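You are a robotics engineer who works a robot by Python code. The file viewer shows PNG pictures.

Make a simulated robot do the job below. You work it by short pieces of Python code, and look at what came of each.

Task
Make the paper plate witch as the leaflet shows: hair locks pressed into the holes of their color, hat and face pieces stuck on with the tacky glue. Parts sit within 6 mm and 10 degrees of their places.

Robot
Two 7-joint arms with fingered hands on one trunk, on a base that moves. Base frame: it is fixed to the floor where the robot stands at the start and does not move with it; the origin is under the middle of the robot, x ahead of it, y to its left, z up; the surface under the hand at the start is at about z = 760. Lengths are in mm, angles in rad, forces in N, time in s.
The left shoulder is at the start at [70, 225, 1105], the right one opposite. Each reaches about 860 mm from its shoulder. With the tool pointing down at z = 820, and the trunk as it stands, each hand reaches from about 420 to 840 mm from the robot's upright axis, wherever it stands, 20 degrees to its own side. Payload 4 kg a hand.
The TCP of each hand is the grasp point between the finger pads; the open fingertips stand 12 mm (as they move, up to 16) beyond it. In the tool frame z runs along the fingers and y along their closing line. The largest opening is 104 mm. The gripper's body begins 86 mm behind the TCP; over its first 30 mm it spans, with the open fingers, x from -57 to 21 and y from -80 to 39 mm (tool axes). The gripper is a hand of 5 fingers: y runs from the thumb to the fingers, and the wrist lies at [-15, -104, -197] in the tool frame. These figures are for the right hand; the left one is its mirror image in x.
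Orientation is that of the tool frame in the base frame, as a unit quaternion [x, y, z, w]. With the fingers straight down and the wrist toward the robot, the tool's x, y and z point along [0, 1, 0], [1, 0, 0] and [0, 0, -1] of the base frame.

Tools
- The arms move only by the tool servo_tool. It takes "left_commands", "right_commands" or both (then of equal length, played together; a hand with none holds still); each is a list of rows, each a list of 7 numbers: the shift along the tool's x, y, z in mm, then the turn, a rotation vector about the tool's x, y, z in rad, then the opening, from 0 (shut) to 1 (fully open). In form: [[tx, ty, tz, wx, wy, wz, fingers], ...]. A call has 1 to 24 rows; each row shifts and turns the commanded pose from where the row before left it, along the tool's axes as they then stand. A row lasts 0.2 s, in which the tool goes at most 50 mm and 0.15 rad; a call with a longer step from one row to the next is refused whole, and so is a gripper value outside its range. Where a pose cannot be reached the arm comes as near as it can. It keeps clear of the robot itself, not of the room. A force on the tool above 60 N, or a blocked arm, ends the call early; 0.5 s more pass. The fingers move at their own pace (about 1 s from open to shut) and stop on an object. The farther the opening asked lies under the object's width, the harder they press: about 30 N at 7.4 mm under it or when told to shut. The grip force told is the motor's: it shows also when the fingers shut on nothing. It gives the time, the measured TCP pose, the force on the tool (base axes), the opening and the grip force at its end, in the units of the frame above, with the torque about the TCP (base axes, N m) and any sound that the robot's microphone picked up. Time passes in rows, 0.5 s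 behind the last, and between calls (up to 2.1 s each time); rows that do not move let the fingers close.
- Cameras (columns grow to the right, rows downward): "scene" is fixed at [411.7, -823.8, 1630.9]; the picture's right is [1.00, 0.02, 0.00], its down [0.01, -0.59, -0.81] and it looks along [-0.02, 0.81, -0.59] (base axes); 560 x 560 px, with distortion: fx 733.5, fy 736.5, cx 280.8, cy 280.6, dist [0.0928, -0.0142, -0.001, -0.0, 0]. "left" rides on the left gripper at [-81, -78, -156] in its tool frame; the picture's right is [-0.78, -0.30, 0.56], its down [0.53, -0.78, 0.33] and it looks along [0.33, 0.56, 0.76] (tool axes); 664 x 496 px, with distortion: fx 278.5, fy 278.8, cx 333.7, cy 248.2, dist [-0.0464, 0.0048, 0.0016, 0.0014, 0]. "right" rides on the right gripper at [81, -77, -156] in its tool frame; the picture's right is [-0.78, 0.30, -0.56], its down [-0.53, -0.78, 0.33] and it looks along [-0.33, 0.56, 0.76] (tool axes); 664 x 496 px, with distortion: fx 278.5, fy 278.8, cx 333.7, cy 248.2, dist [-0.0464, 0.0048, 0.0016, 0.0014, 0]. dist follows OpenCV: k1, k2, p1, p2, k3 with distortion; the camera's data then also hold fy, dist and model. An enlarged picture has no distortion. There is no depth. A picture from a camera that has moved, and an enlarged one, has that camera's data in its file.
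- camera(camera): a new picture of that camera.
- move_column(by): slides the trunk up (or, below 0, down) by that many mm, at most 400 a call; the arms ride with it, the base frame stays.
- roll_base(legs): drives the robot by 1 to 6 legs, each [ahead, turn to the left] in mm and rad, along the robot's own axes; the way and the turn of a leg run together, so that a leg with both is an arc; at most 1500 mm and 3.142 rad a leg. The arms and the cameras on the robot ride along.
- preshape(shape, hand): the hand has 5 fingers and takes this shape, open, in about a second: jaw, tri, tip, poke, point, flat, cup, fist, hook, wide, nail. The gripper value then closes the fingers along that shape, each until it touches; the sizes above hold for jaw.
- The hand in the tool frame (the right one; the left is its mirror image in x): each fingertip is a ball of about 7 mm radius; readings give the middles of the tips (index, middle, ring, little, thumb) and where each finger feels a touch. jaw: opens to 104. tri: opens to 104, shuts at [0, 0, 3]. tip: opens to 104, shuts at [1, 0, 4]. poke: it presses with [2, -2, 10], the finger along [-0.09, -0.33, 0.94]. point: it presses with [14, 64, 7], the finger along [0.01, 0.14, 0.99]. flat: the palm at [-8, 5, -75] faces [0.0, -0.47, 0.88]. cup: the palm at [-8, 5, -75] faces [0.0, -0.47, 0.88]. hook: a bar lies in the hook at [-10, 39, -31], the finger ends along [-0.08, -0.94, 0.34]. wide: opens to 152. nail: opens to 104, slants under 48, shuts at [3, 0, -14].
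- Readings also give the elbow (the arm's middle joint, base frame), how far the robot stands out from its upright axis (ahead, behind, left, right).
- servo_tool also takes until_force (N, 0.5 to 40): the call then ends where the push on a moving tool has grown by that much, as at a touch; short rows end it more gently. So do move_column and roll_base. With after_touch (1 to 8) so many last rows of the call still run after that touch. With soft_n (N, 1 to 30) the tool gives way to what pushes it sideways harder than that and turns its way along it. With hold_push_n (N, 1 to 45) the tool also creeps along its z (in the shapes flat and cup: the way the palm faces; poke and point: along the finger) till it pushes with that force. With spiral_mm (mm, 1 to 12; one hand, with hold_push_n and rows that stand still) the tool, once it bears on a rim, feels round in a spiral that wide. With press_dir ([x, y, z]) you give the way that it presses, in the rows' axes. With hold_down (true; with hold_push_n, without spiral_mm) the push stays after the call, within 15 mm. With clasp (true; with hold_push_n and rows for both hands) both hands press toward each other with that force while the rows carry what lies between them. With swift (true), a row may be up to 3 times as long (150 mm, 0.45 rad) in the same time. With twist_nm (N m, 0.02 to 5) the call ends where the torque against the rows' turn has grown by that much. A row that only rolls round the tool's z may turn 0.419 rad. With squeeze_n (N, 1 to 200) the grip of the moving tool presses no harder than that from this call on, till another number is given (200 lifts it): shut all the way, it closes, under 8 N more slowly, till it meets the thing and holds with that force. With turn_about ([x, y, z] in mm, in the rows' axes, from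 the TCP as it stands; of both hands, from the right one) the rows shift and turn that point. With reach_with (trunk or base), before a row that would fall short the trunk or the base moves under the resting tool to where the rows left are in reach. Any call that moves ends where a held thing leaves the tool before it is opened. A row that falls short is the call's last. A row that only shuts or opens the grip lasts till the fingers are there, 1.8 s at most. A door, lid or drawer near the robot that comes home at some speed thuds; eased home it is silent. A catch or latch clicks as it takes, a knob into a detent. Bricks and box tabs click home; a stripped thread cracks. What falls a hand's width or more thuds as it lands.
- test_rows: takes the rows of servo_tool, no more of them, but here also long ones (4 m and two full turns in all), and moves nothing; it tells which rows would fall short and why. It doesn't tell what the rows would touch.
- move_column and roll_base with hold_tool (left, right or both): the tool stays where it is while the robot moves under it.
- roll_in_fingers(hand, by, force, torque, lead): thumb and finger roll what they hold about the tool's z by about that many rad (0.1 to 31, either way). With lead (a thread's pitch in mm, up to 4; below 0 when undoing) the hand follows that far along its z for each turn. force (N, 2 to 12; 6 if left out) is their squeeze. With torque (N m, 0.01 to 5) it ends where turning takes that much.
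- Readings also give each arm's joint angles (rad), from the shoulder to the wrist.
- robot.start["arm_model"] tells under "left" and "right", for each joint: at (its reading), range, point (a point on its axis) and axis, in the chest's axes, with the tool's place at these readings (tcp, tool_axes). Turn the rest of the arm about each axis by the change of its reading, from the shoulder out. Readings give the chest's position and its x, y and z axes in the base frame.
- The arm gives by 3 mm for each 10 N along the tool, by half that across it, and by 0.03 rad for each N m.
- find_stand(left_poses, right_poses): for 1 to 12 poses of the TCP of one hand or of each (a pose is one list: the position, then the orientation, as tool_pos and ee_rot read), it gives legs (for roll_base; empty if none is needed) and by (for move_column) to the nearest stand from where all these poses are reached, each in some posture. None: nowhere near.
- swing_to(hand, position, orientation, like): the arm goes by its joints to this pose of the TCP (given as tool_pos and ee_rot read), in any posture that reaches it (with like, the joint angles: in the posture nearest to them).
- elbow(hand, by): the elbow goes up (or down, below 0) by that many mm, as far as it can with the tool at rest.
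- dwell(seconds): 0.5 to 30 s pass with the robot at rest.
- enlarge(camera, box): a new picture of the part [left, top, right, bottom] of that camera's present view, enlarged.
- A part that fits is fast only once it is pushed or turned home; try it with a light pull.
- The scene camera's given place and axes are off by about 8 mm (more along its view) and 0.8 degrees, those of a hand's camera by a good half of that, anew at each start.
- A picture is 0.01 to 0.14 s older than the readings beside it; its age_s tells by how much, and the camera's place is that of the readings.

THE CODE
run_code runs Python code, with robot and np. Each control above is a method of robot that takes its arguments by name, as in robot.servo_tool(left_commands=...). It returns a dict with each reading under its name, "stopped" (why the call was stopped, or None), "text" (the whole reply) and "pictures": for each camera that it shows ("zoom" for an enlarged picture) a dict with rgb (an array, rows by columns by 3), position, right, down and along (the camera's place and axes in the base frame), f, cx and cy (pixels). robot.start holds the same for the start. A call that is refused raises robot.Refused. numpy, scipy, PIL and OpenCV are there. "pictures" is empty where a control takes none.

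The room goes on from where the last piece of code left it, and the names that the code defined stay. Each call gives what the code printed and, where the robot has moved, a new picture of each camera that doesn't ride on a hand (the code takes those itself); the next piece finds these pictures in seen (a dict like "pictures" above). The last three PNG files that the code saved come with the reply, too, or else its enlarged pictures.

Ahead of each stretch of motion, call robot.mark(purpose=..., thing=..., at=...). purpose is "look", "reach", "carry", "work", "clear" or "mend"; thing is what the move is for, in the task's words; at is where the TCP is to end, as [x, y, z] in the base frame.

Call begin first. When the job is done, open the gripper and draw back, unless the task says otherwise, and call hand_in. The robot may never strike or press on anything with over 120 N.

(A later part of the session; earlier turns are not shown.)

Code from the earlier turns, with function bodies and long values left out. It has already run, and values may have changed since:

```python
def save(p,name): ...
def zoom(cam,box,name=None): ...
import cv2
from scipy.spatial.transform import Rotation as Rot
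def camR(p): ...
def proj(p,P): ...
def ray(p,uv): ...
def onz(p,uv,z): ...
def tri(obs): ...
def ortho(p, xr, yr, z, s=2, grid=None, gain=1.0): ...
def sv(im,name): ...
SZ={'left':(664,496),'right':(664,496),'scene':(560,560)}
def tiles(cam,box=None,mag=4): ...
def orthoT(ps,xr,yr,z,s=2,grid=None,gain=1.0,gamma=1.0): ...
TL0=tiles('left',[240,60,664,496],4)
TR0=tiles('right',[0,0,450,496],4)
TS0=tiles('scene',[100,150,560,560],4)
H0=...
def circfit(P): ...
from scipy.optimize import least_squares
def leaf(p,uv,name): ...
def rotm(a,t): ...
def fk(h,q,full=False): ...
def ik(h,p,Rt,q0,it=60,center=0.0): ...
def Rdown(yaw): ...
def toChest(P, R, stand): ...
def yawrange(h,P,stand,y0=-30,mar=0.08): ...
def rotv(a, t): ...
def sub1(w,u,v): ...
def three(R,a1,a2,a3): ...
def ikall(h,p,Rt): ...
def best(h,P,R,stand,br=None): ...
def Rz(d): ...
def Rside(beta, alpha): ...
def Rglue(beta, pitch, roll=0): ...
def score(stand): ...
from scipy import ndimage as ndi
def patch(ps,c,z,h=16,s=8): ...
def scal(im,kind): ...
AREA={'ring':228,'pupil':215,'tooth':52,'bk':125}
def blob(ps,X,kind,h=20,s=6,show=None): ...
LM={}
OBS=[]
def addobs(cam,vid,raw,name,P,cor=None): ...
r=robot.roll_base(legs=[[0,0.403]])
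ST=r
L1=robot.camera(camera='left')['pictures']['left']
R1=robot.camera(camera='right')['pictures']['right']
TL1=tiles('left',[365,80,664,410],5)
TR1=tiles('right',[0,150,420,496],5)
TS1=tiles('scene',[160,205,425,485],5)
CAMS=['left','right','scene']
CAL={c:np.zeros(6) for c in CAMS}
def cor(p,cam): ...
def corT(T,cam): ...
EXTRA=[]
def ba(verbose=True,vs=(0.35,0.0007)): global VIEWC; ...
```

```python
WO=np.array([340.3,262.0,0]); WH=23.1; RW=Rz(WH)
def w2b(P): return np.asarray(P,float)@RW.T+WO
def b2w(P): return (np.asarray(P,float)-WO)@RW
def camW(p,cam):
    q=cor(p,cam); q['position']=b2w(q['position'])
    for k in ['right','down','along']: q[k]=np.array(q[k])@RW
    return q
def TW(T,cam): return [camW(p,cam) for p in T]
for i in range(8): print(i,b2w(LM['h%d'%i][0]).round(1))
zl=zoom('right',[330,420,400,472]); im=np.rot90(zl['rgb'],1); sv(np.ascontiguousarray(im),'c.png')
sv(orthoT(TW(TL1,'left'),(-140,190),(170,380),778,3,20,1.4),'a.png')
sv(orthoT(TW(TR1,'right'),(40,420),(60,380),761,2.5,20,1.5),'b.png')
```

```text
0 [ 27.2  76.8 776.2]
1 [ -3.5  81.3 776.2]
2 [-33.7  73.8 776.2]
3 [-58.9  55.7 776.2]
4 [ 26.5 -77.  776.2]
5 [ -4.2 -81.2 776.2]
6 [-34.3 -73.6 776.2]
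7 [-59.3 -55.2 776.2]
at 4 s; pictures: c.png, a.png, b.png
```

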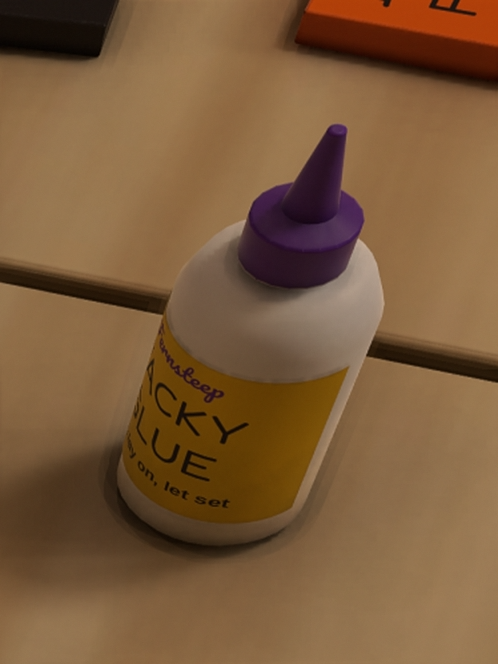

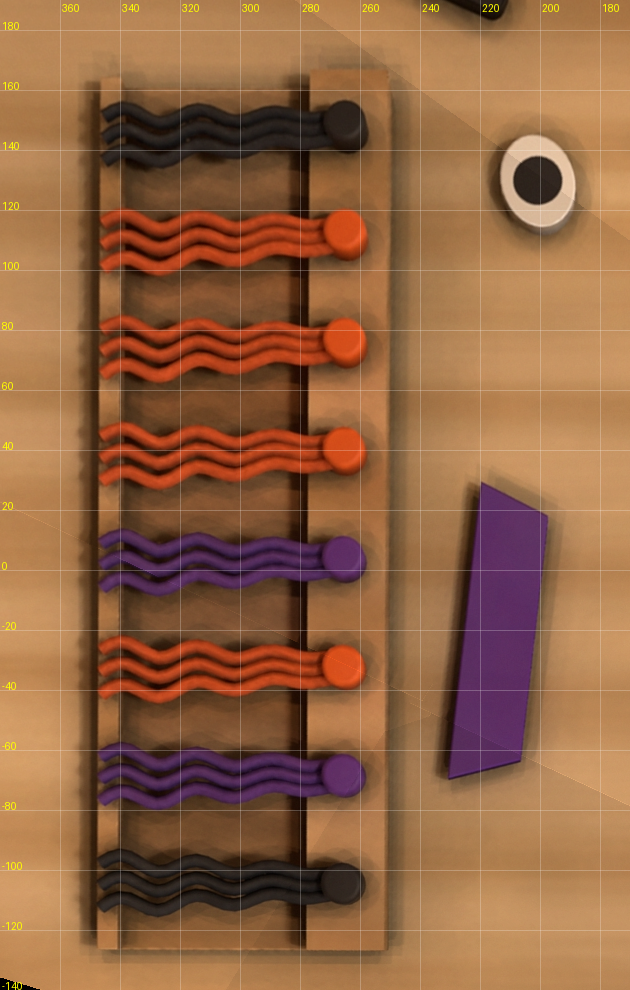

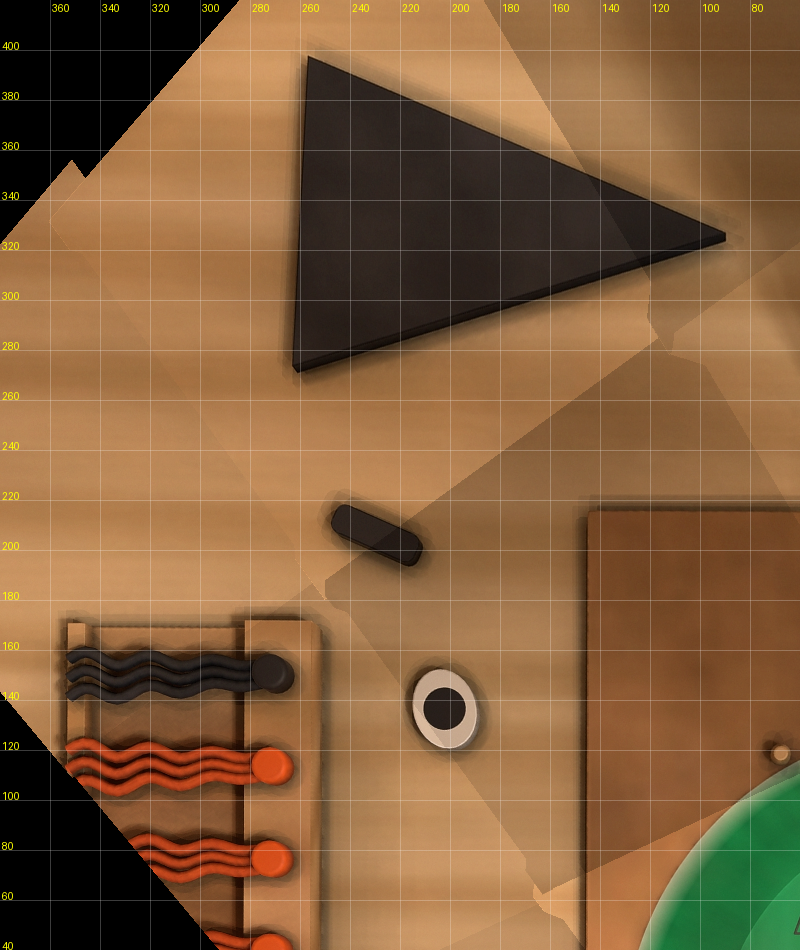

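```python
def view(ps,C,half,n=330,gain=1.4,up=(0,0,1)):
    # virtual camera from the same place, aimed at C
    o=np.array(ps[0]['position']); al=np.array(C,float)-o; d=np.linalg.norm(al); al/=d
    rt=np.cross(al,up); rt/=np.linalg.norm(rt); dn=np.cross(al,rt); f=n/2/half*d
    v=dict(position=o,right=rt,down=dn,along=al,f=f,cx=n/2,cy=n/2)
    U,V=np.meshgrid(np.arange(n),np.arange(n)); P=o+((U-n/2)[...,None]*rt+(V-n/2)[...,None]*dn)/f*d+al*d
    out=np.zeros((n,n,3),np.uint8); bs=np.full((n,n),-1e9)
    for p in ps:
        uv=proj(p,P).astype(np.float32); H,W=p['rgb'].shape[:2]
        m=np.minimum(np.minimum(uv[...,0],W-1-uv[...,0]),np.minimum(uv[...,1],H-1-uv[...,1])); sc=np.where(m>0,m+p['f'],-1e9); k=sc>bs
        if k.any(): out[k]=cv2.remap(p['rgb'],uv[...,0],uv[...,1],cv2.INTER_CUBIC)[k]; bs[k]=sc[k]
    v['rgb']=np.clip(out*gain,0,255).astype(np.uint8); return v
def circ(c,r,z,n=40): t=np.linspace(0,2*np.pi,n); return np.c_[c[0]+r*np.cos(t),c[1]+r*np.sin(t),np.full(n,z)]
def draw(v,lines,col=(0,255,255)):
    im=v['rgb'].copy()
    for L in lines:
        uv=proj(v,L); cv2.polylines(im,[(uv*16).astype(np.int32)],False,col,1,cv2.LINE_AA,4)
    return im
def sheet(ims,cols):
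    while len(ims)%cols: ims=ims+[np.zeros_like(ims[0])]
    return np.vstack([np.hstack(ims[i:i+cols]) for i in range(0,len(ims),cols)])
VW={'L0':TW(TL0,'left'),'L1':TW(TL1,'left'),'R0':TW(TR0,'right'),'R1':TW(TR1,'right'),'S0':TW(TS0,'scene'),'S1':TW(TS1,'scene')}
ims=[]
for u in (76.3,40.2):
  for k in ['L0','L1','R1','S0']:
    v=view(VW[k],(u,265.5,775),18,280); ims.append(draw(v,[circ((u,265.5),7,778),circ((u,265.5),7,767)]))
sv(sheet(ims,4),'a.png')
```

```text
at 4 s; pictures: a.png
```

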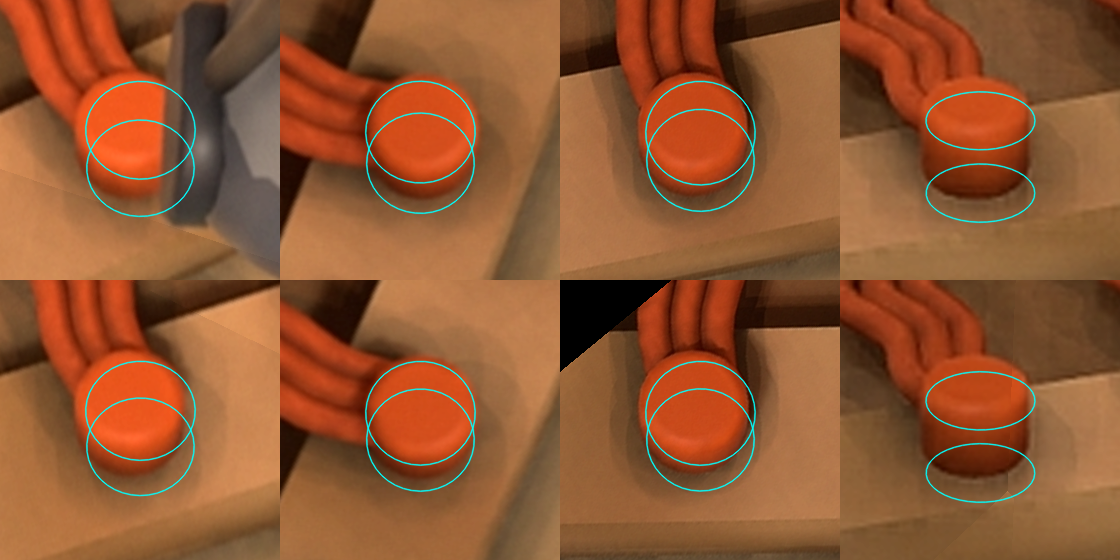

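```python
zs=zoom('scene',[305,395,398,480])
ims=[]
for T in [[camW(zl,'right')],[camW(zs,'scene')],VW['L0'],VW['R0']]:
    v=view(T,(52,-372,815),80,480); ims.append(v)
    print(T[0]['position'].round(), np.degrees(np.arctan2(*(T[0]['position'][:2]-[52,-372])[::-1])).round())
BV=ims; sv(sheet([v['rgb'] for v in ims],2),'a.png')
```

```text
[  36.   80. 1336.] 92.0
[ -356. -1030.  1634.] -122.0
[ -36.   57. 1249.] 102.0
[  73. -113. 1252.] 85.0
at 4 s; pictures: a.png
```

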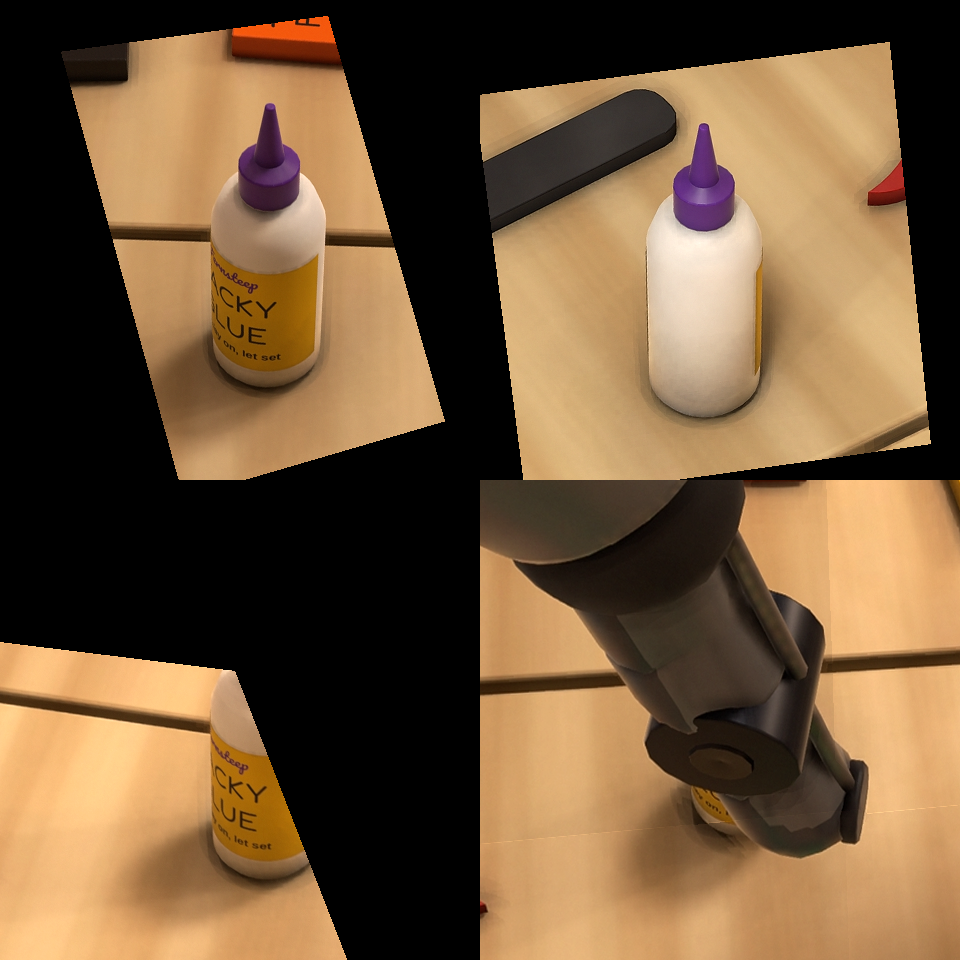

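```python
X,e=tri([(BV[0],(270,105.5)),(BV[1],(224,125))]); print(X,e); BOT=X
sv(sheet([draw(v,[circ(X,19,753),circ(X,19,830),circ(X,10,845),circ(X,10,857),circ(X,1.5,X[2])]) for v in BV[:2]],2),'a.png')
from scipy.spatial.transform import Slerp
def pose(h,r=None):
    r=r or ST; return b2w(r[h+'_tool_pos']),RW.T@Rot.from_quat(r[h+'_ee_rot']).as_matrix()
def yawof(R): return np.degrees(np.arctan2(R[1,1],R[0,1]))
def torows(p0,R0,seq):
    rows=[]
    for p,R,g in seq:
        rows.append([*map(float,R0.T@(np.asarray(p,float)-p0)),*map(float,Rot.from_matrix(R0.T@R).as_rotvec()),float(np.clip(g,0,1))]); p0,R0=np.asarray(p,float),R
    return rows
def dense(h,wps,g0,blend,start=None):
    # wps: (p,R,g[,turn in deg about vertical]); returns finely sampled, corner-rounded path
    p0,R0=start or pose(h); P=[p0]; Rs=[R0]; G=[g0]
    for w in wps:
        p,R,g=np.array(w[0],float),w[1],w[2]; pa,Ra,ga=P[-1],Rs[-1],G[-1]
        turn=w[3] if len(w)>3 else 0.0
        rv=Rot.from_matrix(Ra.T@Rz(-turn)@R).as_rotvec()
        n=max(1,int(np.ceil(max(np.linalg.norm(p-pa),(np.linalg.norm(rv)+abs(np.radians(turn)))*330))))
        t=np.arange(1,n+1)/n
        P+=list(pa+(p-pa)*t[:,None]); G+=list(ga+(g-ga)*t)
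        Rs+=list(Rot.from_euler('z',(turn*t)[:,None],degrees=True).as_matrix()@Ra@Rot.from_rotvec(rv*t[:,None]).as_matrix())
    P=np.array(P); Rs=np.array(Rs); G=np.array(G)
    if blend and len(P)>5:
        N=len(P); cs=np.cumsum(np.r_[np.zeros((1,3)),P],0); cr=np.cumsum(np.r_[np.zeros((1,3,3)),Rs],0)
        i=np.arange(N); k=np.minimum(np.minimum(i,N-1-i),int(blend))
        P=(cs[i+k+1]-cs[i-k])/(2*k+1)[:,None]; M=(cr[i+k+1]-cr[i-k]); u,s,vt=np.linalg.svd(M); Rs=u@vt
    return P,Rs,G
def sample(path,n=None,vmax=46,ease=(2,3)):
    P,Rs,G=path; d=np.maximum(np.linalg.norm(np.diff(P,axis=0),axis=1),330*Rot.from_matrix(np.transpose(Rs[:-1],(0,2,1))@Rs[1:]).magnitude())
    s=np.r_[0,np.cumsum(d+1e-6)]
    def prof(n):
        i=np.arange(n); return np.minimum(1,np.minimum((i+1)/(ease[0]+.5),(n-i)/(ease[1]+.5)))
    m=1
    while s[-1]*prof(m).max()/prof(m).sum()>vmax: m+=1
    n=max(m,n or 0); w=prof(n); t=np.cumsum(w)/w.sum()*s[-1]; x=np.interp(t,s,np.arange(len(s)))
    sl=Slerp(np.arange(len(s)),Rot.from_matrix(Rs))
    return [(np.array([np.interp(a,np.arange(len(s)),P[:,j]) for j in range(3)]),sl(a).as_matrix(),np.interp(a,np.arange(len(s)),G)) for a in x]
GRIP={'left':1.0,'right':1.0}
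def plan(left=None,right=None,blend=20,vmax=46,ease=(2,3),n=None,hold=0):
    paths={h:dense(h,w,GRIP[h],blend) for h,w in (('left',left),('right',right)) if w}
    n=max([len(sample(p,n,vmax,ease)) for p in paths.values()])
    out={}
    for h,p in paths.items():
        rows=torows(*pose(h),sample(p,n,vmax,ease)); out[h]=rows+[[0,0,0,0,0,0,rows[-1][6]]]*hold
    return out
def brief(r,hs):
    for h in hs:
        p,R=pose(h,r)
        print('t',r['time'],h,p.round(1),'yaw %.1f'%yawof(R),'z',R[:,2].round(3),'F',(np.array(r[h+'_ft_force'])@RW).round(1),'open',r[h+'_opening'],'grip',r[h+'_grasp_force'],'q',np.round(r[h+'_joint angles'],2),'elb',b2w(r[h+'_elbow']).round())
    known=('time','left_','right_','trunk','robot x','stands','chest')
    for l in r['text'].split('\n'):
        if l.strip() and (not l.startswith(known) or 'touch' in l or 'mean' in l): print('   >',l)
def run(rows,quiet=False,**kw):
    global ST
    n=len(next(iter(rows.values()))); k=int(np.ceil(n/24)); ed=np.linspace(0,n,k+1).round().astype(int)
    for a,b in zip(ed[:-1],ed[1:]):
        r=robot.servo_tool(**{h+'_commands':v[a:b] for h,v in rows.items()},**kw); ST=r
        for h,v in rows.items(): GRIP[h]=v[b-1][6]
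        if r['stopped']: print('STOPPED',r['stopped']); break
    if not quiet: brief(r,rows.keys())
    return r
def test(rows):
    out={}
    for h,v in rows.items():
        if len(v)>24:   # merge pairs of rows
            p,R=pose(h); seq=[]
            for r in v: p=p+R@r[:3]; R=R@Rot.from_rotvec(r[3:6]).as_matrix(); seq.append((p,R,r[6]))
            idx=np.unique(np.linspace(0,len(v)-1,24).round().astype(int)); v=torows(*pose(h),[seq[i] for i in idx])
        out[h+'_commands']=v
    r=robot.test_rows(**out); print('test:',r['text'])
def mark(purpose,thing,P): robot.mark(purpose=purpose,thing=thing,at=[float(x) for x in w2b(P).round(1)])
print(pose('left')[0],pose('right')[0])
rows=plan(left=[((3,265,860),Rdown(0),0.25)],right=[((-40,-440,900),Rside(40,15),1.0)]); print(len(rows['left'])); test(rows)
```

```text
[  43.29378419 -375.33681587  875.89287607] [np.float64(0.589486936810911), np.float64(0.5894869368108808)]
[ -52.71885953  274.27448268 1178.3       ] [ 114.76784325   -3.40031703 1181.        ]
14
test: right hand would fall short: row 7, 8, 9, 10, 11, 12, 13, 14 (row 7: joint 4 at its end (1 is at the shoulder); short by 35.0 mm and 0.105 rad; another posture of the arm reaches the last pose; with reach_with the robot looks for a place from which the rows are in reach)
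left fingertips at the last pose, as now bent (base frame): [[295.0, 523.0, 858.0], [289.0, 539.0, 857.0], [283.0, 555.0, 861.0], [275.0, 567.0, 880.0], [185.0, 482.0, 859.0]]
right fingertips at the last pose, as now bent (base frame): [[530.0, -182.0, 906.0], [529.0, -186.0, 889.0], [526.0, -193.0, 874.0], [514.0, -212.0, 864.0], [425.0, -131.0, 900.0]]
at 4 s; pictures: scene, a.png
```

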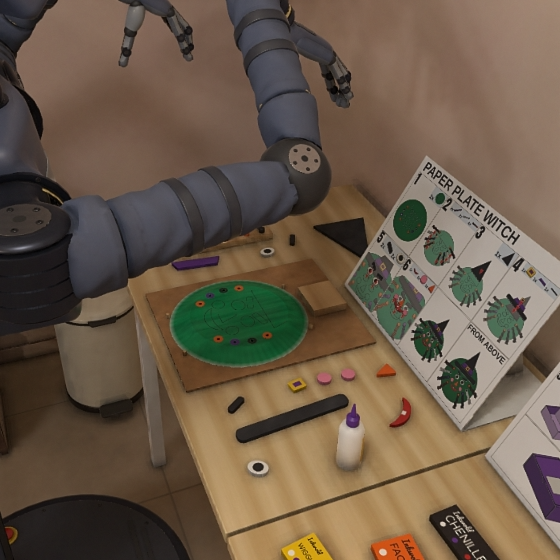

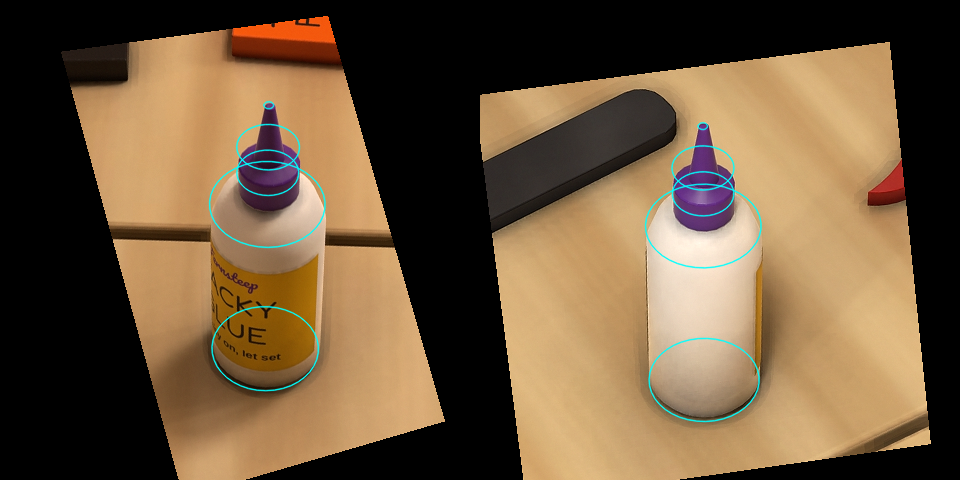

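```python
LK=[np.array([-103.3+36*k,265.5]) for k in range(8)]
mark('reach','hair lock',(*LK[4],830))
r=robot.preshape(shape='tip',hand='left'); ST=r; print(r['left_fingertips'],r['left_opening'])
rows=plan(left=[((20,250,930),Rdown(-90),0.3),((*LK[4],830),Rdown(-180),0.21,-90)],right=[((120,-200,1000),Rdown(40),1.0),((130,-270,890),Rdown(60),1.0)]); print(len(rows['left'])); test(rows)
save(robot.camera(camera='left')['pictures']['left'],'a.png')
```

```text
[[0.1, 58.1, 1.6], [9.7, -3.6, -45.3], [26.7, -7.4, -52.2], [36.3, -9.3, -55.9], [0.7, -59.0, 1.7]] 97.8
25
test: every row is in reach
left fingertips at the last pose, as now bent (base frame): [[219.0, 501.0, 829.0], [280.0, 517.0, 877.0], [289.0, 503.0, 885.0], [295.0, 494.0, 890.0], [328.0, 547.0, 830.0]]
right fingertips at the last pose, as now bent (base frame): [[567.0, 122.0, 887.0], [584.0, 121.0, 886.0], [601.0, 119.0, 890.0], [616.0, 115.0, 910.0], [559.0, 5.0, 889.0]]
at 5 s; pictures: scene, a.png
```

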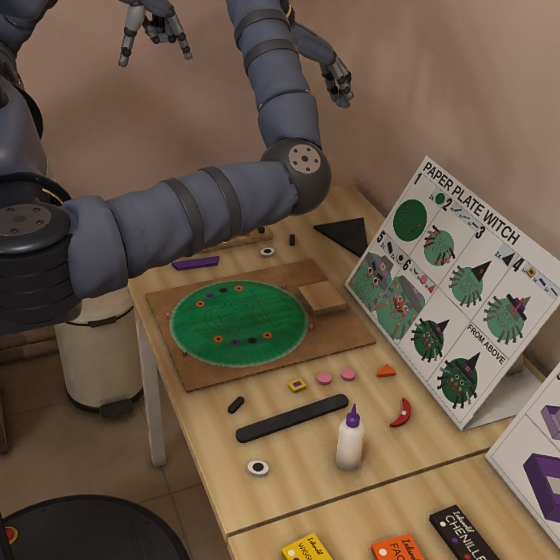

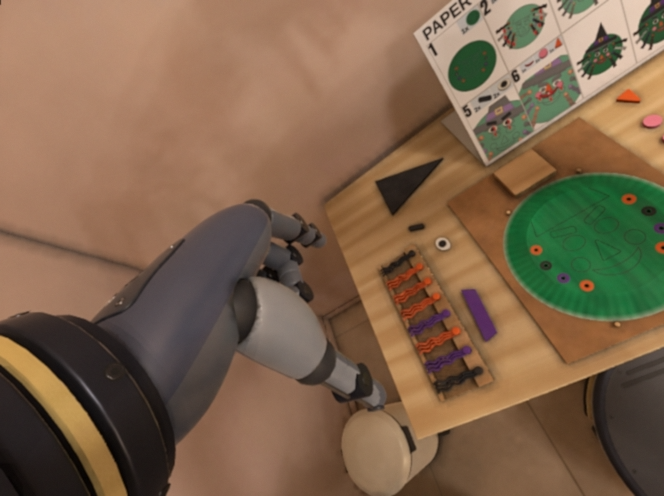

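```python
def boxof(cam,pts,m=8):
    p=camW(robot.camera(camera=cam)['pictures'][cam],cam); uv=proj(p,np.array(pts,float))
    return p,[uv[:,0].min()-m,uv[:,1].min()-m,uv[:,0].max()+m,uv[:,1].max()+m]
def sight(cam,vid,names=None,mag=3,h=15):
    raw=robot.camera(camera=cam)['pictures'][cam]; p=cor(raw,cam); W,H=SZ[cam]; T=[]; got=[]
    todo=[n for n in (names or LM) if LM[n][1] in AREA]
    for n in todo:
        X,k=LM[n]; uv=proj(p,X)
        Q=camR(p)@(X-p['position'])
        if Q[2]<50 or np.hypot(*Q[:2])/Q[2]>1.6 or not(10<uv[0]<W-10 and 10<uv[1]<H-10): continue
        ok=False
        for t in T:
            w=proj(t,X+np.array([[h,h,0],[-h,h,0],[h,-h,0],[-h,-h,0]])); hh,ww=t['rgb'].shape[:2]
            if w.min()>0 and w[:,0].max()<ww and w[:,1].max()<hh: ok=True
        if not ok:
            b=[int(np.clip(uv[0]-W/mag/2,0,W-W/mag)),int(np.clip(uv[1]-H/mag/2,0,H-H/mag))]; b+=[int(b[0]+W/mag),int(b[1]+H/mag)]
            T.append(cor(zoom(cam,b),cam))
        b=blob(T,X,k,h=h)
        if b is not None and np.linalg.norm(b[0]-X)<6: addobs(cam,vid,raw,n,b[0],p); got.append((n,(b[0]-X)[:2].round(1).tolist()))
    print(vid,got); return raw
rows=plan(left=[((20,250,930),Rdown(-90),0.3),((*LK[4],830),Rdown(-180),0.21,-90)],right=[((120,-200,1000),Rdown(40),1.0),((130,-270,890),Rdown(60),1.0)])
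r=run({h:v[:13] for h,v in rows.items()})
p=sight('left','L2'); save(p,'a.png'); sight('right','R2')
if not r['stopped']:
    r=run({h:v[13:] for h,v in rows.items()})
    p=sight('left','L3'); save(p,'b.png'); p=sight('right','R3'); save(p,'c.png')
print(r['left_fingertips'])
```

```text
t 10.0 left [ 21.9 252.2 925.4] yaw -96.2 z [-0.002  0.001 -1.   ] F [-0.3 -0.3 -0.6] open 32.0 grip 9.8 q [ 0.45  1.01 -0.22  1.65  1.73 -1.76 -1.32] elb [-249.  394. 1039.]
t 10.0 right [ 118.6 -159.9 1037.5] yaw 31.7 z [ 0.006 -0.002 -1.   ] F [ 0.7 -0.9  1.2] open 103.5 grip 0.1 q [ 1.36  0.6  -1.18  1.92  1.07 -1.39  0.69] elb [ -69. -502. 1144.]
   > left joints allow a turn about the tool's z of: [2.094, -2.618]
   > right joints allow a turn about the tool's z of: [2.793, -3.316]
L2 [('h0', [5.1, -2.7]), ('h1', [4.5, -2.5]), ('h2', [4.1, -2.6]), ('h3', [3.8, -2.8])]
R2 [('h0', [-0.7, 1.8]), ('h1', [-0.7, 1.8]), ('h4', [-0.7, 1.8]), ('h5', [-0.6, 1.8]), ('h6', [-0.6, 1.7]), ('h7', [-0.6, 1.8]), ('eyeL', [-0.9, 1.9]), ('bk', [-0.8, 1.9])]
t 12.9 left [ 40.6 266.9 832.1] yaw -179.9 z [-0.001  0.004 -1.   ] F [ 0.2 -0.1  0.4] open 19.5 grip 0.1 q [ 1.18  0.88 -1.45  1.3   1.64 -1.92 -2.7 ] elb [-137.  360. 1106.]
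t 12.9 right [ 130.6 -271.3  889.6] yaw 60.2 z [-0.001 -0.002 -1.   ] F [-0.1  0.2  0. ] open 103.5 grip 0.0 q [ 1.06  0.87 -1.2   1.7   1.45 -0.97 -0.34] elb [-140. -574. 1086.]
   > left joints allow a turn about the tool's z of: [0.349, -2.443]
   > right joints allow a turn about the tool's z of: [2.967, -2.618]
L3 [('eyeL', [3.4, -2.7])]
R3 [('h0', [0.0, 2.4]), ('h1', [-0.1, 2.4]), ('h4', [0.5, 1.9]), ('h5', [0.4, 1.8]), ('h6', [0.2, 1.7]), ('h7', [0.1, 1.8]), ('eyeL', [-0.1, 2.9]), ('bk', [0.8, 1.6])]
[[0.4, 17.7, 3.2], [8.6, -2.7, -47.1], [25.3, -7.1, -56.5], [37.0, -8.2, -60.2], [0.2, -19.4, 3.0]]
at 13 s; pictures: scene, a.png, b.png, c.png
```

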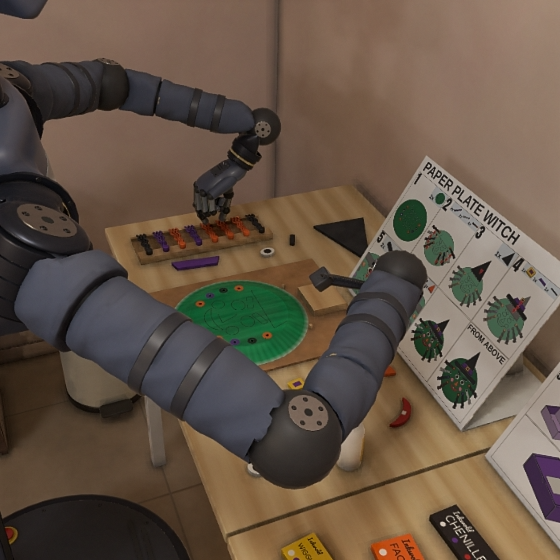

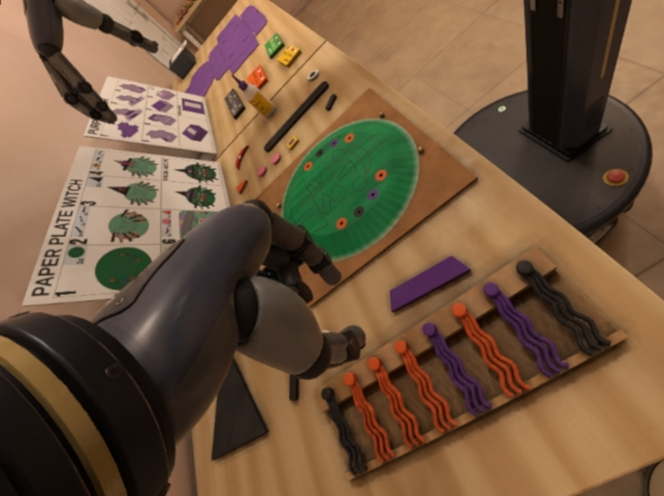

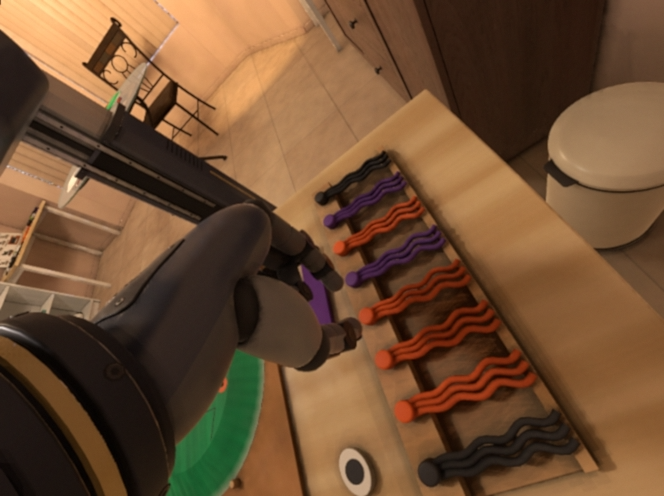

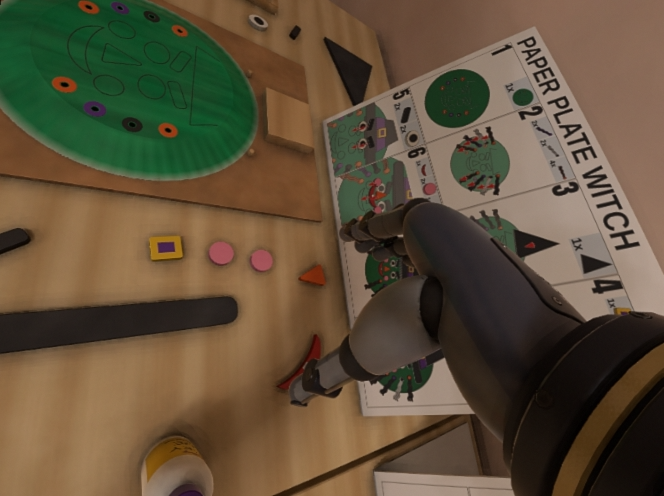

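```python
ba()
sight('left','L3b',['eyeL'])
OBS[:]=[o for o in OBS if o[1]!='L3b']
def look(cam,C,half,n=330,gain=1.3,up=(0,0,1)):
    p=camW(robot.camera(camera=cam)['pictures'][cam],cam); C=np.array(C,float)
    R=camR(p); al=C-p['position']; al/=np.linalg.norm(al); a=np.cross(al,R[1]); a/=np.linalg.norm(a); b=np.cross(al,a)
    uv=proj(p,[C+half*1.2*(a*np.cos(t)+b*np.sin(t)) for t in np.linspace(0,6.28,12)]); W,H=SZ[cam]
    box=[int(max(0,uv[:,0].min())),int(max(0,uv[:,1].min())),int(min(W,uv[:,0].max()+1)),int(min(H,uv[:,1].max()+1))]
    T=[camW(zoom(cam,box),cam),p]; v=view(T,C,half,n,gain,up); v['T']=T; return v
def tips(h):
    p,R=pose(h); return p+np.array(ST[h+'_fingertips'])@R.T
def ball(v,c,r):
    al=c-v['position']; al/=np.linalg.norm(al); a=np.cross(al,[0,0,1.]); a/=np.linalg.norm(a); b=np.cross(al,a); t=np.linspace(0,6.283,30)[:,None]
    return c+r*(a*np.cos(t)+b*np.sin(t))
tp=tips('left'); ims=[]
for cam in ['left','scene']:
    v=look(cam,(40,265,803),60,500); ims.append(draw(v,[circ(LK[k],7,z) for k in (3,4,5) for z in (771,781)]+[ball(v,tp[0],7),ball(v,tp[4],7)]))
sv(sheet(ims,2),'a.png')
```

```text
left [-0.6 -1.3  0.8] [0.18 0.16 0.12] sd [1.3 1.2 1.7]
right [-1.9 -0.2 -0.6] [-0.33 -0.15 -0.06] sd [1.4 0.9 1.7]
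scene [ 7.4 -4.   2.8] [ 0.35  1.04 -0.59] sd [3.6 3.3 2.9]
bk [450.   94.1 763.7] [0.5 0.5 2.2]
eyeL [387.7 500.2 763.7] [0.4 0.4 2.2]
eyeR [391.  -84.8 763.6] [0.7 0.8 2.2]
h0 [336.2 342.8 779.1] [0.3 0.4 2.1]
h1 [306.4 334.9 779.1] [0.3 0.4 2.1]
h2 [281.7 316.3 779.1] [0.3 0.4 2.1]
h3 [265.6 289.9 779.1] [0.3 0.4 2.1]
h4 [395.7 201.9 779.1] [0.4 0.4 2.1]
h5 [369.3 186.1 779.1] [0.4 0.5 2.1]
h6 [338.8 181.3 779.1] [0.4 0.5 2.1]
h7 [308.7 188.3 779.1] [0.4 0.5 2.1]
tooth [623.5  34.  763.1] [0.6 0.8 2.3]
res 0.09 [('L2', 'h0', np.float64(0.28)), ('L0', 'tooth', np.float64(0.27)), ('L0', 'eyeL', np.float64(0.23)), ('R2', 'bk', np.float64(0.22))]
L3b [('eyeL', [0.0, 0.4])]
at 13 s; pictures: a.png
```

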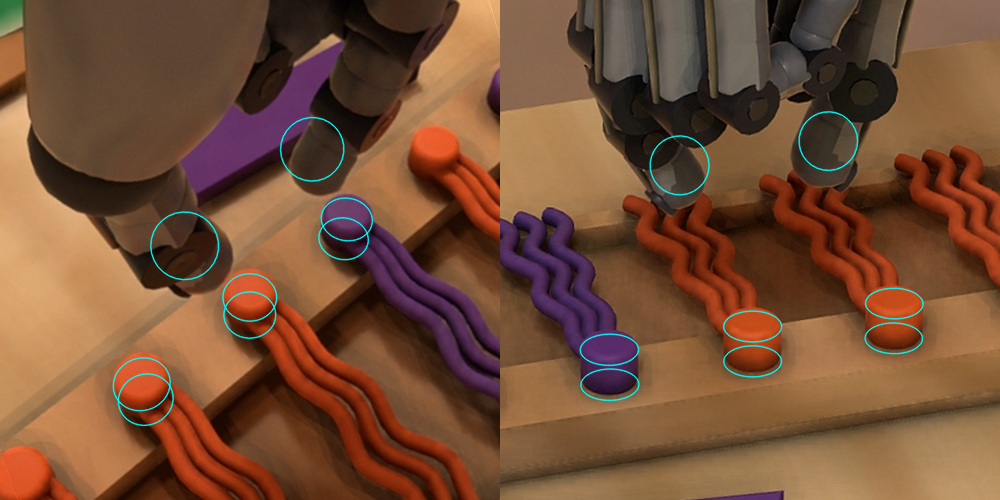

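```python
def sil(v,c,ztop,H=10,r=7,fil=1.0,axis=None,n=48):
    t=np.linspace(0,2*np.pi,72,endpoint=False); cs=np.c_[np.cos(t),np.sin(t),0*t]
    P=np.vstack([cs*rr+[0,0,dz] for rr,dz in [(r-fil,0),(r-0.3*fil,-0.3*fil),(r,-fil),(r,-H)]])
    if axis is not None: P=P@axis.T
    P=P+[c[0],c[1],ztop]; uv=proj(v,P); a=np.linspace(0,2*np.pi,n,endpoint=False); N=np.c_[np.cos(a),np.sin(a)]
    i=(uv@N.T).argmax(0); return uv[i],N,P[i]
def edgefind(im,uv,N,w,chan):
    f=cv2.GaussianBlur(im.astype(np.float32),(0,0),1.2); S=f.sum(2)+20
    g={'orange':(f[...,0]-1.3*f[...,1])/S,'purple':(f[...,2]-f[...,1])/S,'black':-np.log(S)}[chan]
    s=np.arange(-w,w+.01,.5); Q=uv[:,None]+s[None,:,None]*N[:,None]
    pr=ndi.map_coordinates(g,[Q[...,1],Q[...,0]],order=1); d=-np.gradient(pr,axis=1); k=d.argmax(1)
    return s[k],d.max(1)
def fithead(views,c,ztop,chan,sdir,fixz=False,excl=60,axis=None,more=None):
    x=np.array([c[0],c[1],ztop],float)
    for w_mm in (3,1.5,1.0):
        A=[];b=[];info=[]
        for v in views:
            uv,N,P=sil(v,x[:2],x[2],axis=axis); sc=v['f']/np.linalg.norm(x-v['position'])
            off,st=edgefind(v['rgb'],uv,N,w_mm*sc,chan)
            az=np.degrees(np.arctan2(P[:,1]-x[1],P[:,0]-x[0])); ok=np.abs((az-sdir+180)%360-180)>excl
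            ok&=st>0.35*np.median(st[ok])
            J=np.stack([((proj(v,P+e)-uv)*N).sum(1) for e in np.eye(3)],1)/sc
            A.append(J[ok]); b.append(off[ok]/sc)
        A=np.vstack(A); b=np.concatenate(b); A=np.c_[A,np.ones(len(A))]
        pri=np.diag([0,0,100. if fixz else 0.05,3])
        s=least_squares(lambda d:np.r_[A@d-b,pri@d],np.zeros(4),loss='cauchy',f_scale=0.25); x=x+s.x[:3]
    return x,np.median(np.abs(A@s.x-b)),s.x[3]
RAWT={'L0':(TL0,'left'),'L1':(TL1,'left'),'R0':(TR0,'right'),'R1':(TR1,'right'),'S0':(TS0,'scene'),'S1':(TS1,'scene')}
RAWT['L3']=(tiles('left',[300,170,460,496],3),'left'); RAWT['S2']=(tiles('scene',[130,215,275,270],6),'scene')
def VWs(k): return TW(*RAWT[k])
for k in (2,4,5,6):
    vs=[view(VWs(n),(*LK[k],778),16,256,1.0) for n in (['L1','L3','S2']+(['L0'] if k<5 else [])+(['R1'] if k>4 else []))]
    print(k,fithead(vs,LK[k],782,'orange',90))
    print('   L3 only',fithead(vs[1:2],LK[k],783.5,'orange',90,True)[0].round(1),' L1',fithead(vs[0:1],LK[k],783.5,'orange',90,True)[0].round(1),' S',fithead(vs[2:3],LK[k],783.5,'orange',90,True)[0].round(1))
ims=[]
for cam in ['left','scene']:
    v=look(cam,(tp[0]+tp[4])/2,32,500); ims.append(draw(v,[ball(v,tp[i]-[0,0,dz],7) for i in (0,4) for dz in (0,4)]))
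sv(sheet(ims,2),'a.png')
```

```text
2 (array([-31.69052913, 265.02381998, 783.14692654]), np.float64(0.23166745923180604), np.float64(-0.28705794108730365))
   L3 only [-31.5 265.5 783.5]  L1 [-31.4 264.2 783.5]  S [-31.7 264.6 783.5]
4 (array([ 40.17032885, 264.75774464, 783.11285897]), np.float64(0.2516446092364569), np.float64(-0.17724136046418373))
   L3 only [ 40.3 265.2 783.5]  L1 [ 40.5 263.9 783.5]  S [ 40.3 264.5 783.5]
5 (array([ 76.19417255, 264.75527012, 783.1629167 ]), np.float64(0.18278903363303398), np.float64(-0.12218991227913803))
   L3 only [ 76.2 265.  783.5]  L1 [ 76.6 263.7 783.5]  S [ 76.1 263.9 783.5]
6 (array([112.15231221, 264.49080206, 783.18422964]), np.float64(0.1875474070970088), np.float64(-0.164774671364227))
   L3 only [112.2 264.8 783.5]  L1 [112.6 263.6 783.5]  S [112.  263.7 783.5]
at 13 s; pictures: a.png
```

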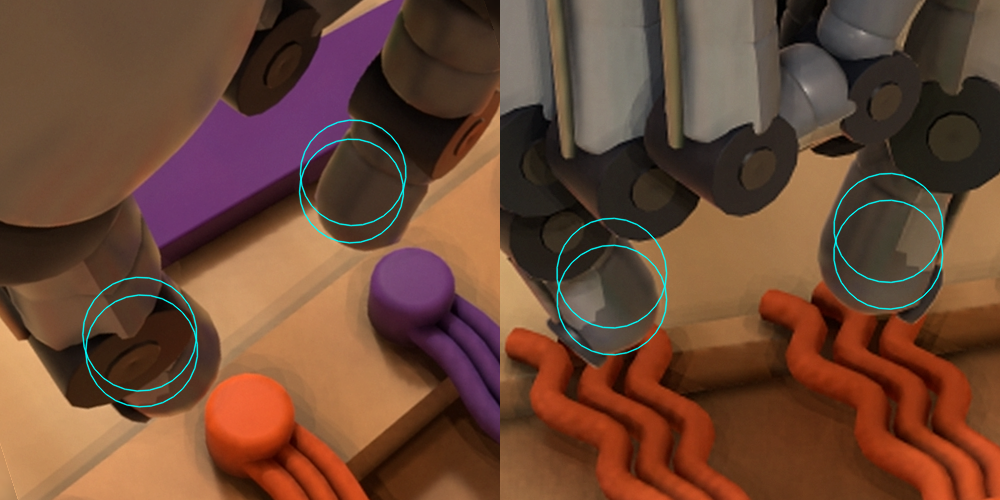

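```python
vl=look('left',(tp[0]+tp[4])/2,32,500); vs_=look('scene',(tp[0]+tp[4])/2,32,500); vr=look('right',(tp[0]+tp[4])/2,32,500,2.0)
p,R=pose('left')
for a,b in [((162,354),(379,258)),((365,198),(103,297))]:
    X,e=tri([(vl,a),(vs_,b)]); print((R.T@(X-p)).round(1),e)
sv(sheet([(255*(v['rgb']/255.)**0.6).astype(np.uint8) for v in (vl,vs_,vr)],3),'a.png')
print({k:np.r_[v[:3],np.degrees(v[3:])].round(2) for k,v in VIEWC.items()})
```

```text
Traceback (most recent call last):
  File "code26", line 2, in <module>
    vl=look('left',(tp[0]+tp[4])/2,32,500); vs_=look('scene',(tp[0]+tp[4])/2,32,500); vr=look('right',(tp[0]+tp[4])/2,32,500,2.0)
                                                                                         ~~~~^^^^^^^^^^^^^^^^^^^^^^^^^^^^^^^^^^^^
  File "code24", line 10, in look
    T=[camW(zoom(cam,box),cam),p]; v=view(T,C,half,n,gain,up); v['T']=T; return v
            ~~~~^^^^^^^^^
  File "code2", line 3, in zoom
    r=robot.enlarge(camera=cam,box=box)
Refused: -49 is not a number from 0 to 496
at 13 s; pictures: 159_zoom.png, 161_zoom.png
```

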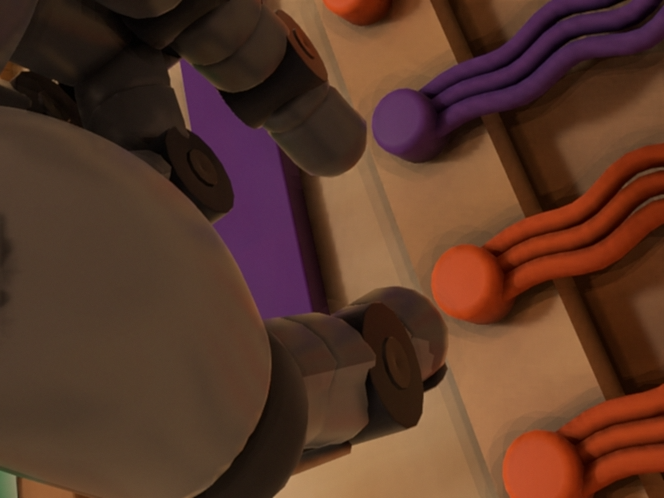

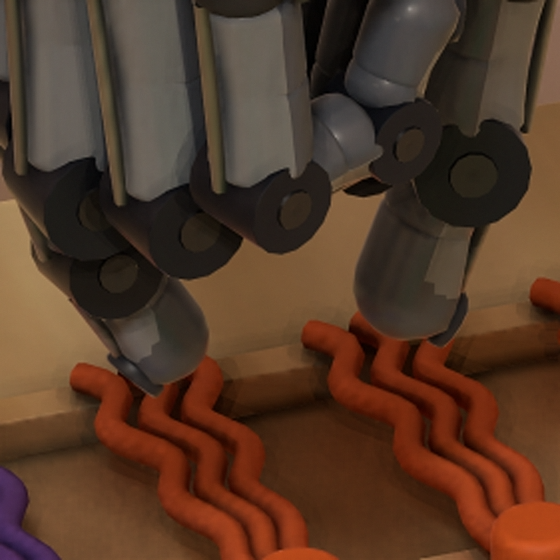

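```python
p,R=pose('left')
for a,b in [((162,354),(379,258)),((365,198),(103,297))]:
    X,e=tri([(vl,a),(vs_,b)]); print((R.T@(X-p)).round(1),e)
sv(sheet([(255*(v['rgb']/255.)**0.6).astype(np.uint8) for v in (vl,vs_)],2),'a.png')
print({k:np.r_[v[:3],np.degrees(v[3:])].round(2) for k,v in VIEWC.items()})
```

```text
[ -1.2 -18.1   8.1] [np.float64(0.6065659799974257), np.float64(0.6065659799974118)]
[-1.5 18.4  7.7] [np.float64(0.12391765775250191), np.float64(0.12391765775247111)]
{'L0': array([-0.49, -0.3 , -0.24,  0.04, -0.03, -0.01]), 'L1': array([ 0.03,  0.12,  0.16, -0.02, -0.01,  0.  ]), 'L2': array([ 0.78,  0.19,  0.04, -0.02,  0.06,  0.  ]), 'L3': array([-0.2 , -0.04,  0.05,  0.  , -0.01,  0.01]), 'R0': array([-0.78, -0.24, -0.06,  0.01, -0.07,  0.04]), 'R1': array([ 0.34,  0.05,  0.38,  0.02,  0.05, -0.03]), 'R2': array([ 0.75,  0.57, -0.05, -0.03,  0.04, -0.04]), 'R3': array([-0.36, -0.32, -0.26, -0.01, -0.03,  0.03])}
at 13 s; pictures: a.png
```

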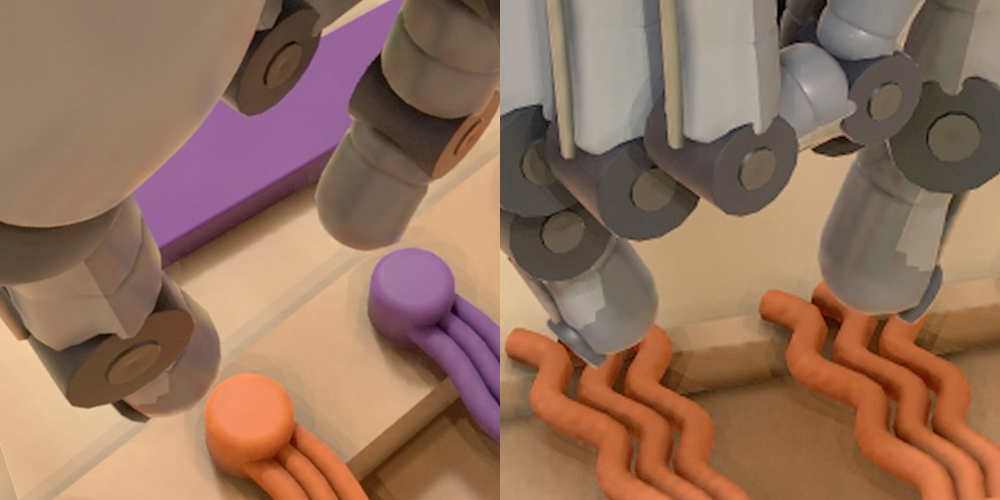

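```python
mark('reach','hair lock',(40,264.5,788))
r=run(plan(left=[((40.0,264.5,797),Rdown(-180),0.21)],vmax=20))
v1=look('scene',(40,265,785),30,450); v2=look('left',(40,265,785),30,450)
sv(sheet([v1['rgb'],v2['rgb']],2),'a.png')
```

```text
t 13.9 left [ 40.3 264.9 796.1] yaw -179.7 z [ 0.003 -0.008 -1.   ] F [-0.2 -0.1 -0.4] open 19.5 grip 0.0 q [ 1.12  0.84 -1.46  1.24  1.62 -1.85 -2.74] elb [-133.  351. 1091.]
   > left joints allow a turn about the tool's z of: [0.349, -2.443]
at 14 s; pictures: scene, a.png
```

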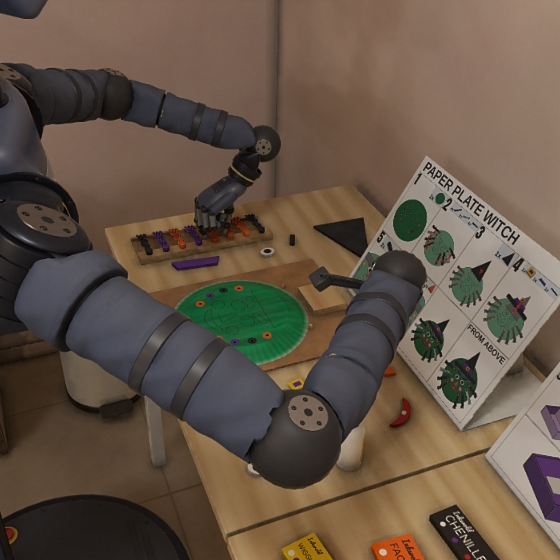

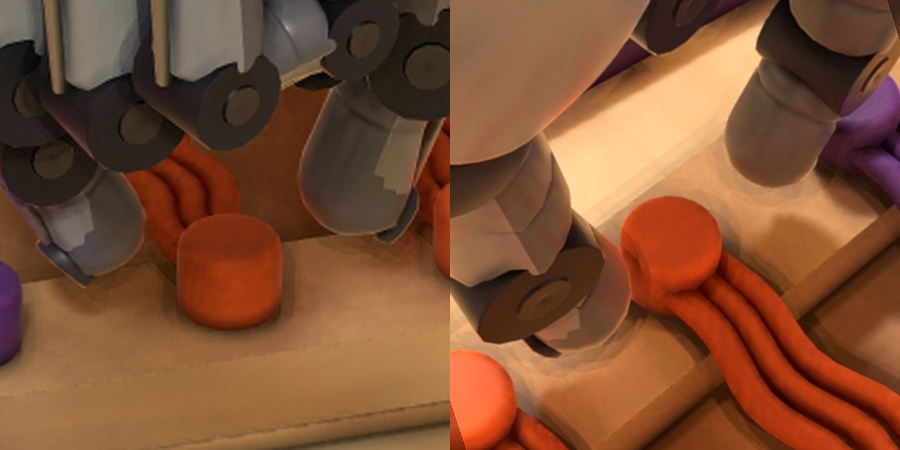

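```python
def zrows(h,dz,step,g=None):
    n=int(np.ceil(abs(dz)/step)); p,R=pose(h); d=R.T@np.array([0,0,dz/n]); g=GRIP[h] if g is None else g
    return [[*map(float,d),0,0,0,g]]*n
r=run({'left':zrows('left',-12,2)},until_force=2)
print(r['text'])
v1=look('scene',(40,265,780),30,450); v2=look('left',(40,265,780),30,450)
sv(sheet([v1['rgb'],v2['rgb']],2),'a.png')
```

```text
STOPPED stopped in row 5 (left hand): the force on the tool changed by as much as was asked; the commanded pose now lies on the row's line, as far along as the tool got
t 15.5 left [ 40.2 264.5 789.2] yaw -179.7 z [ 0.003 -0.008 -1.   ] F [-0.2  0.7  0. ] open 22.3 grip 0.0 q [ 1.11  0.83 -1.46  1.22  1.61 -1.84 -2.74] elb [-130.  348. 1089.]
   > left_touch: [[-3.6, 20.3, 12.6], -, -, -, -]
   > left joints allow a turn about the tool's z of: [0.349, -2.443]
   > stopped in row 5 (left hand): the force on the tool changed by as much as was asked; the commanded pose now lies on the row's line, as far along as the tool got
time: 15.5
left_tool_pos: [273.5, 521.1, 789.2]
left_ee_rot: [0.835, -0.549, 0.004, 0.001]
left_ft_force: [-0.5, 0.6, 0.0]
left_torque: [-0.05, 0.01, 0.01]
left_opening: 22.3
left_grasp_force: 0.0
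left_shape: tip
left_fingertips: [[0.4, 17.7, 3.2], [8.6, -2.7, -47.1], [25.3, -7.1, -56.5], [37.0, -8.2, -60.2], [0.2, -19.4, 3.0]]
left_touch: [[-3.6, 20.3, 12.6], -, -, -, -]
left_joint angles: [1.107, 0.834, -1.456, 1.218, 1.607, -1.84, -2.744]
left_elbow: [84.7, 530.9, 1088.9]
right_tool_pos: [566.6, 63.6, 889.8]
right_ee_rot: [0.059, 0.998, -0.001, 0.0]
right_ft_force: [0.1, 0.1, 0.7]
right_torque: [0.0, 0.0, 0.03]
right_opening: 103.5
right_grasp_force: 0.0
right_shape: jaw
right_fingertips: [[5.7, 57.8, 2.8], [-10.8, 59.5, 3.5], [-28.1, 59.2, -0.3], [-43.1, 57.3, -19.7], [-0.3, -58.9, 1.7]]
right_joint angles: [1.065, 0.866, -1.201, 1.705, 1.447, -0.969, -0.333]
right_elbow: [437.0, -320.6, 1086.3]
left joints allow a turn about the tool's z of: [0.349, -2.443]
trunk travel left (down, up): [-688.0, 252.0]
robot x, y, heading: [-0.4, 2.0, 0.398]
stands out: [622.0, 270.0, 523.0, 541.0]
chest position: [0.1, 0.1, 1193.1]
chest axes: [[0.9204, 0.391, -0.0001], [-0.391, 0.9204, 0.0], [0.0001, 0.0001, 1.0]]
stopped in row 5 (left hand): the force on the tool changed by as much as was asked; the commanded pose now lies on the row's line, as far along as the tool got
at 15 s; pictures: scene, a.png
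```

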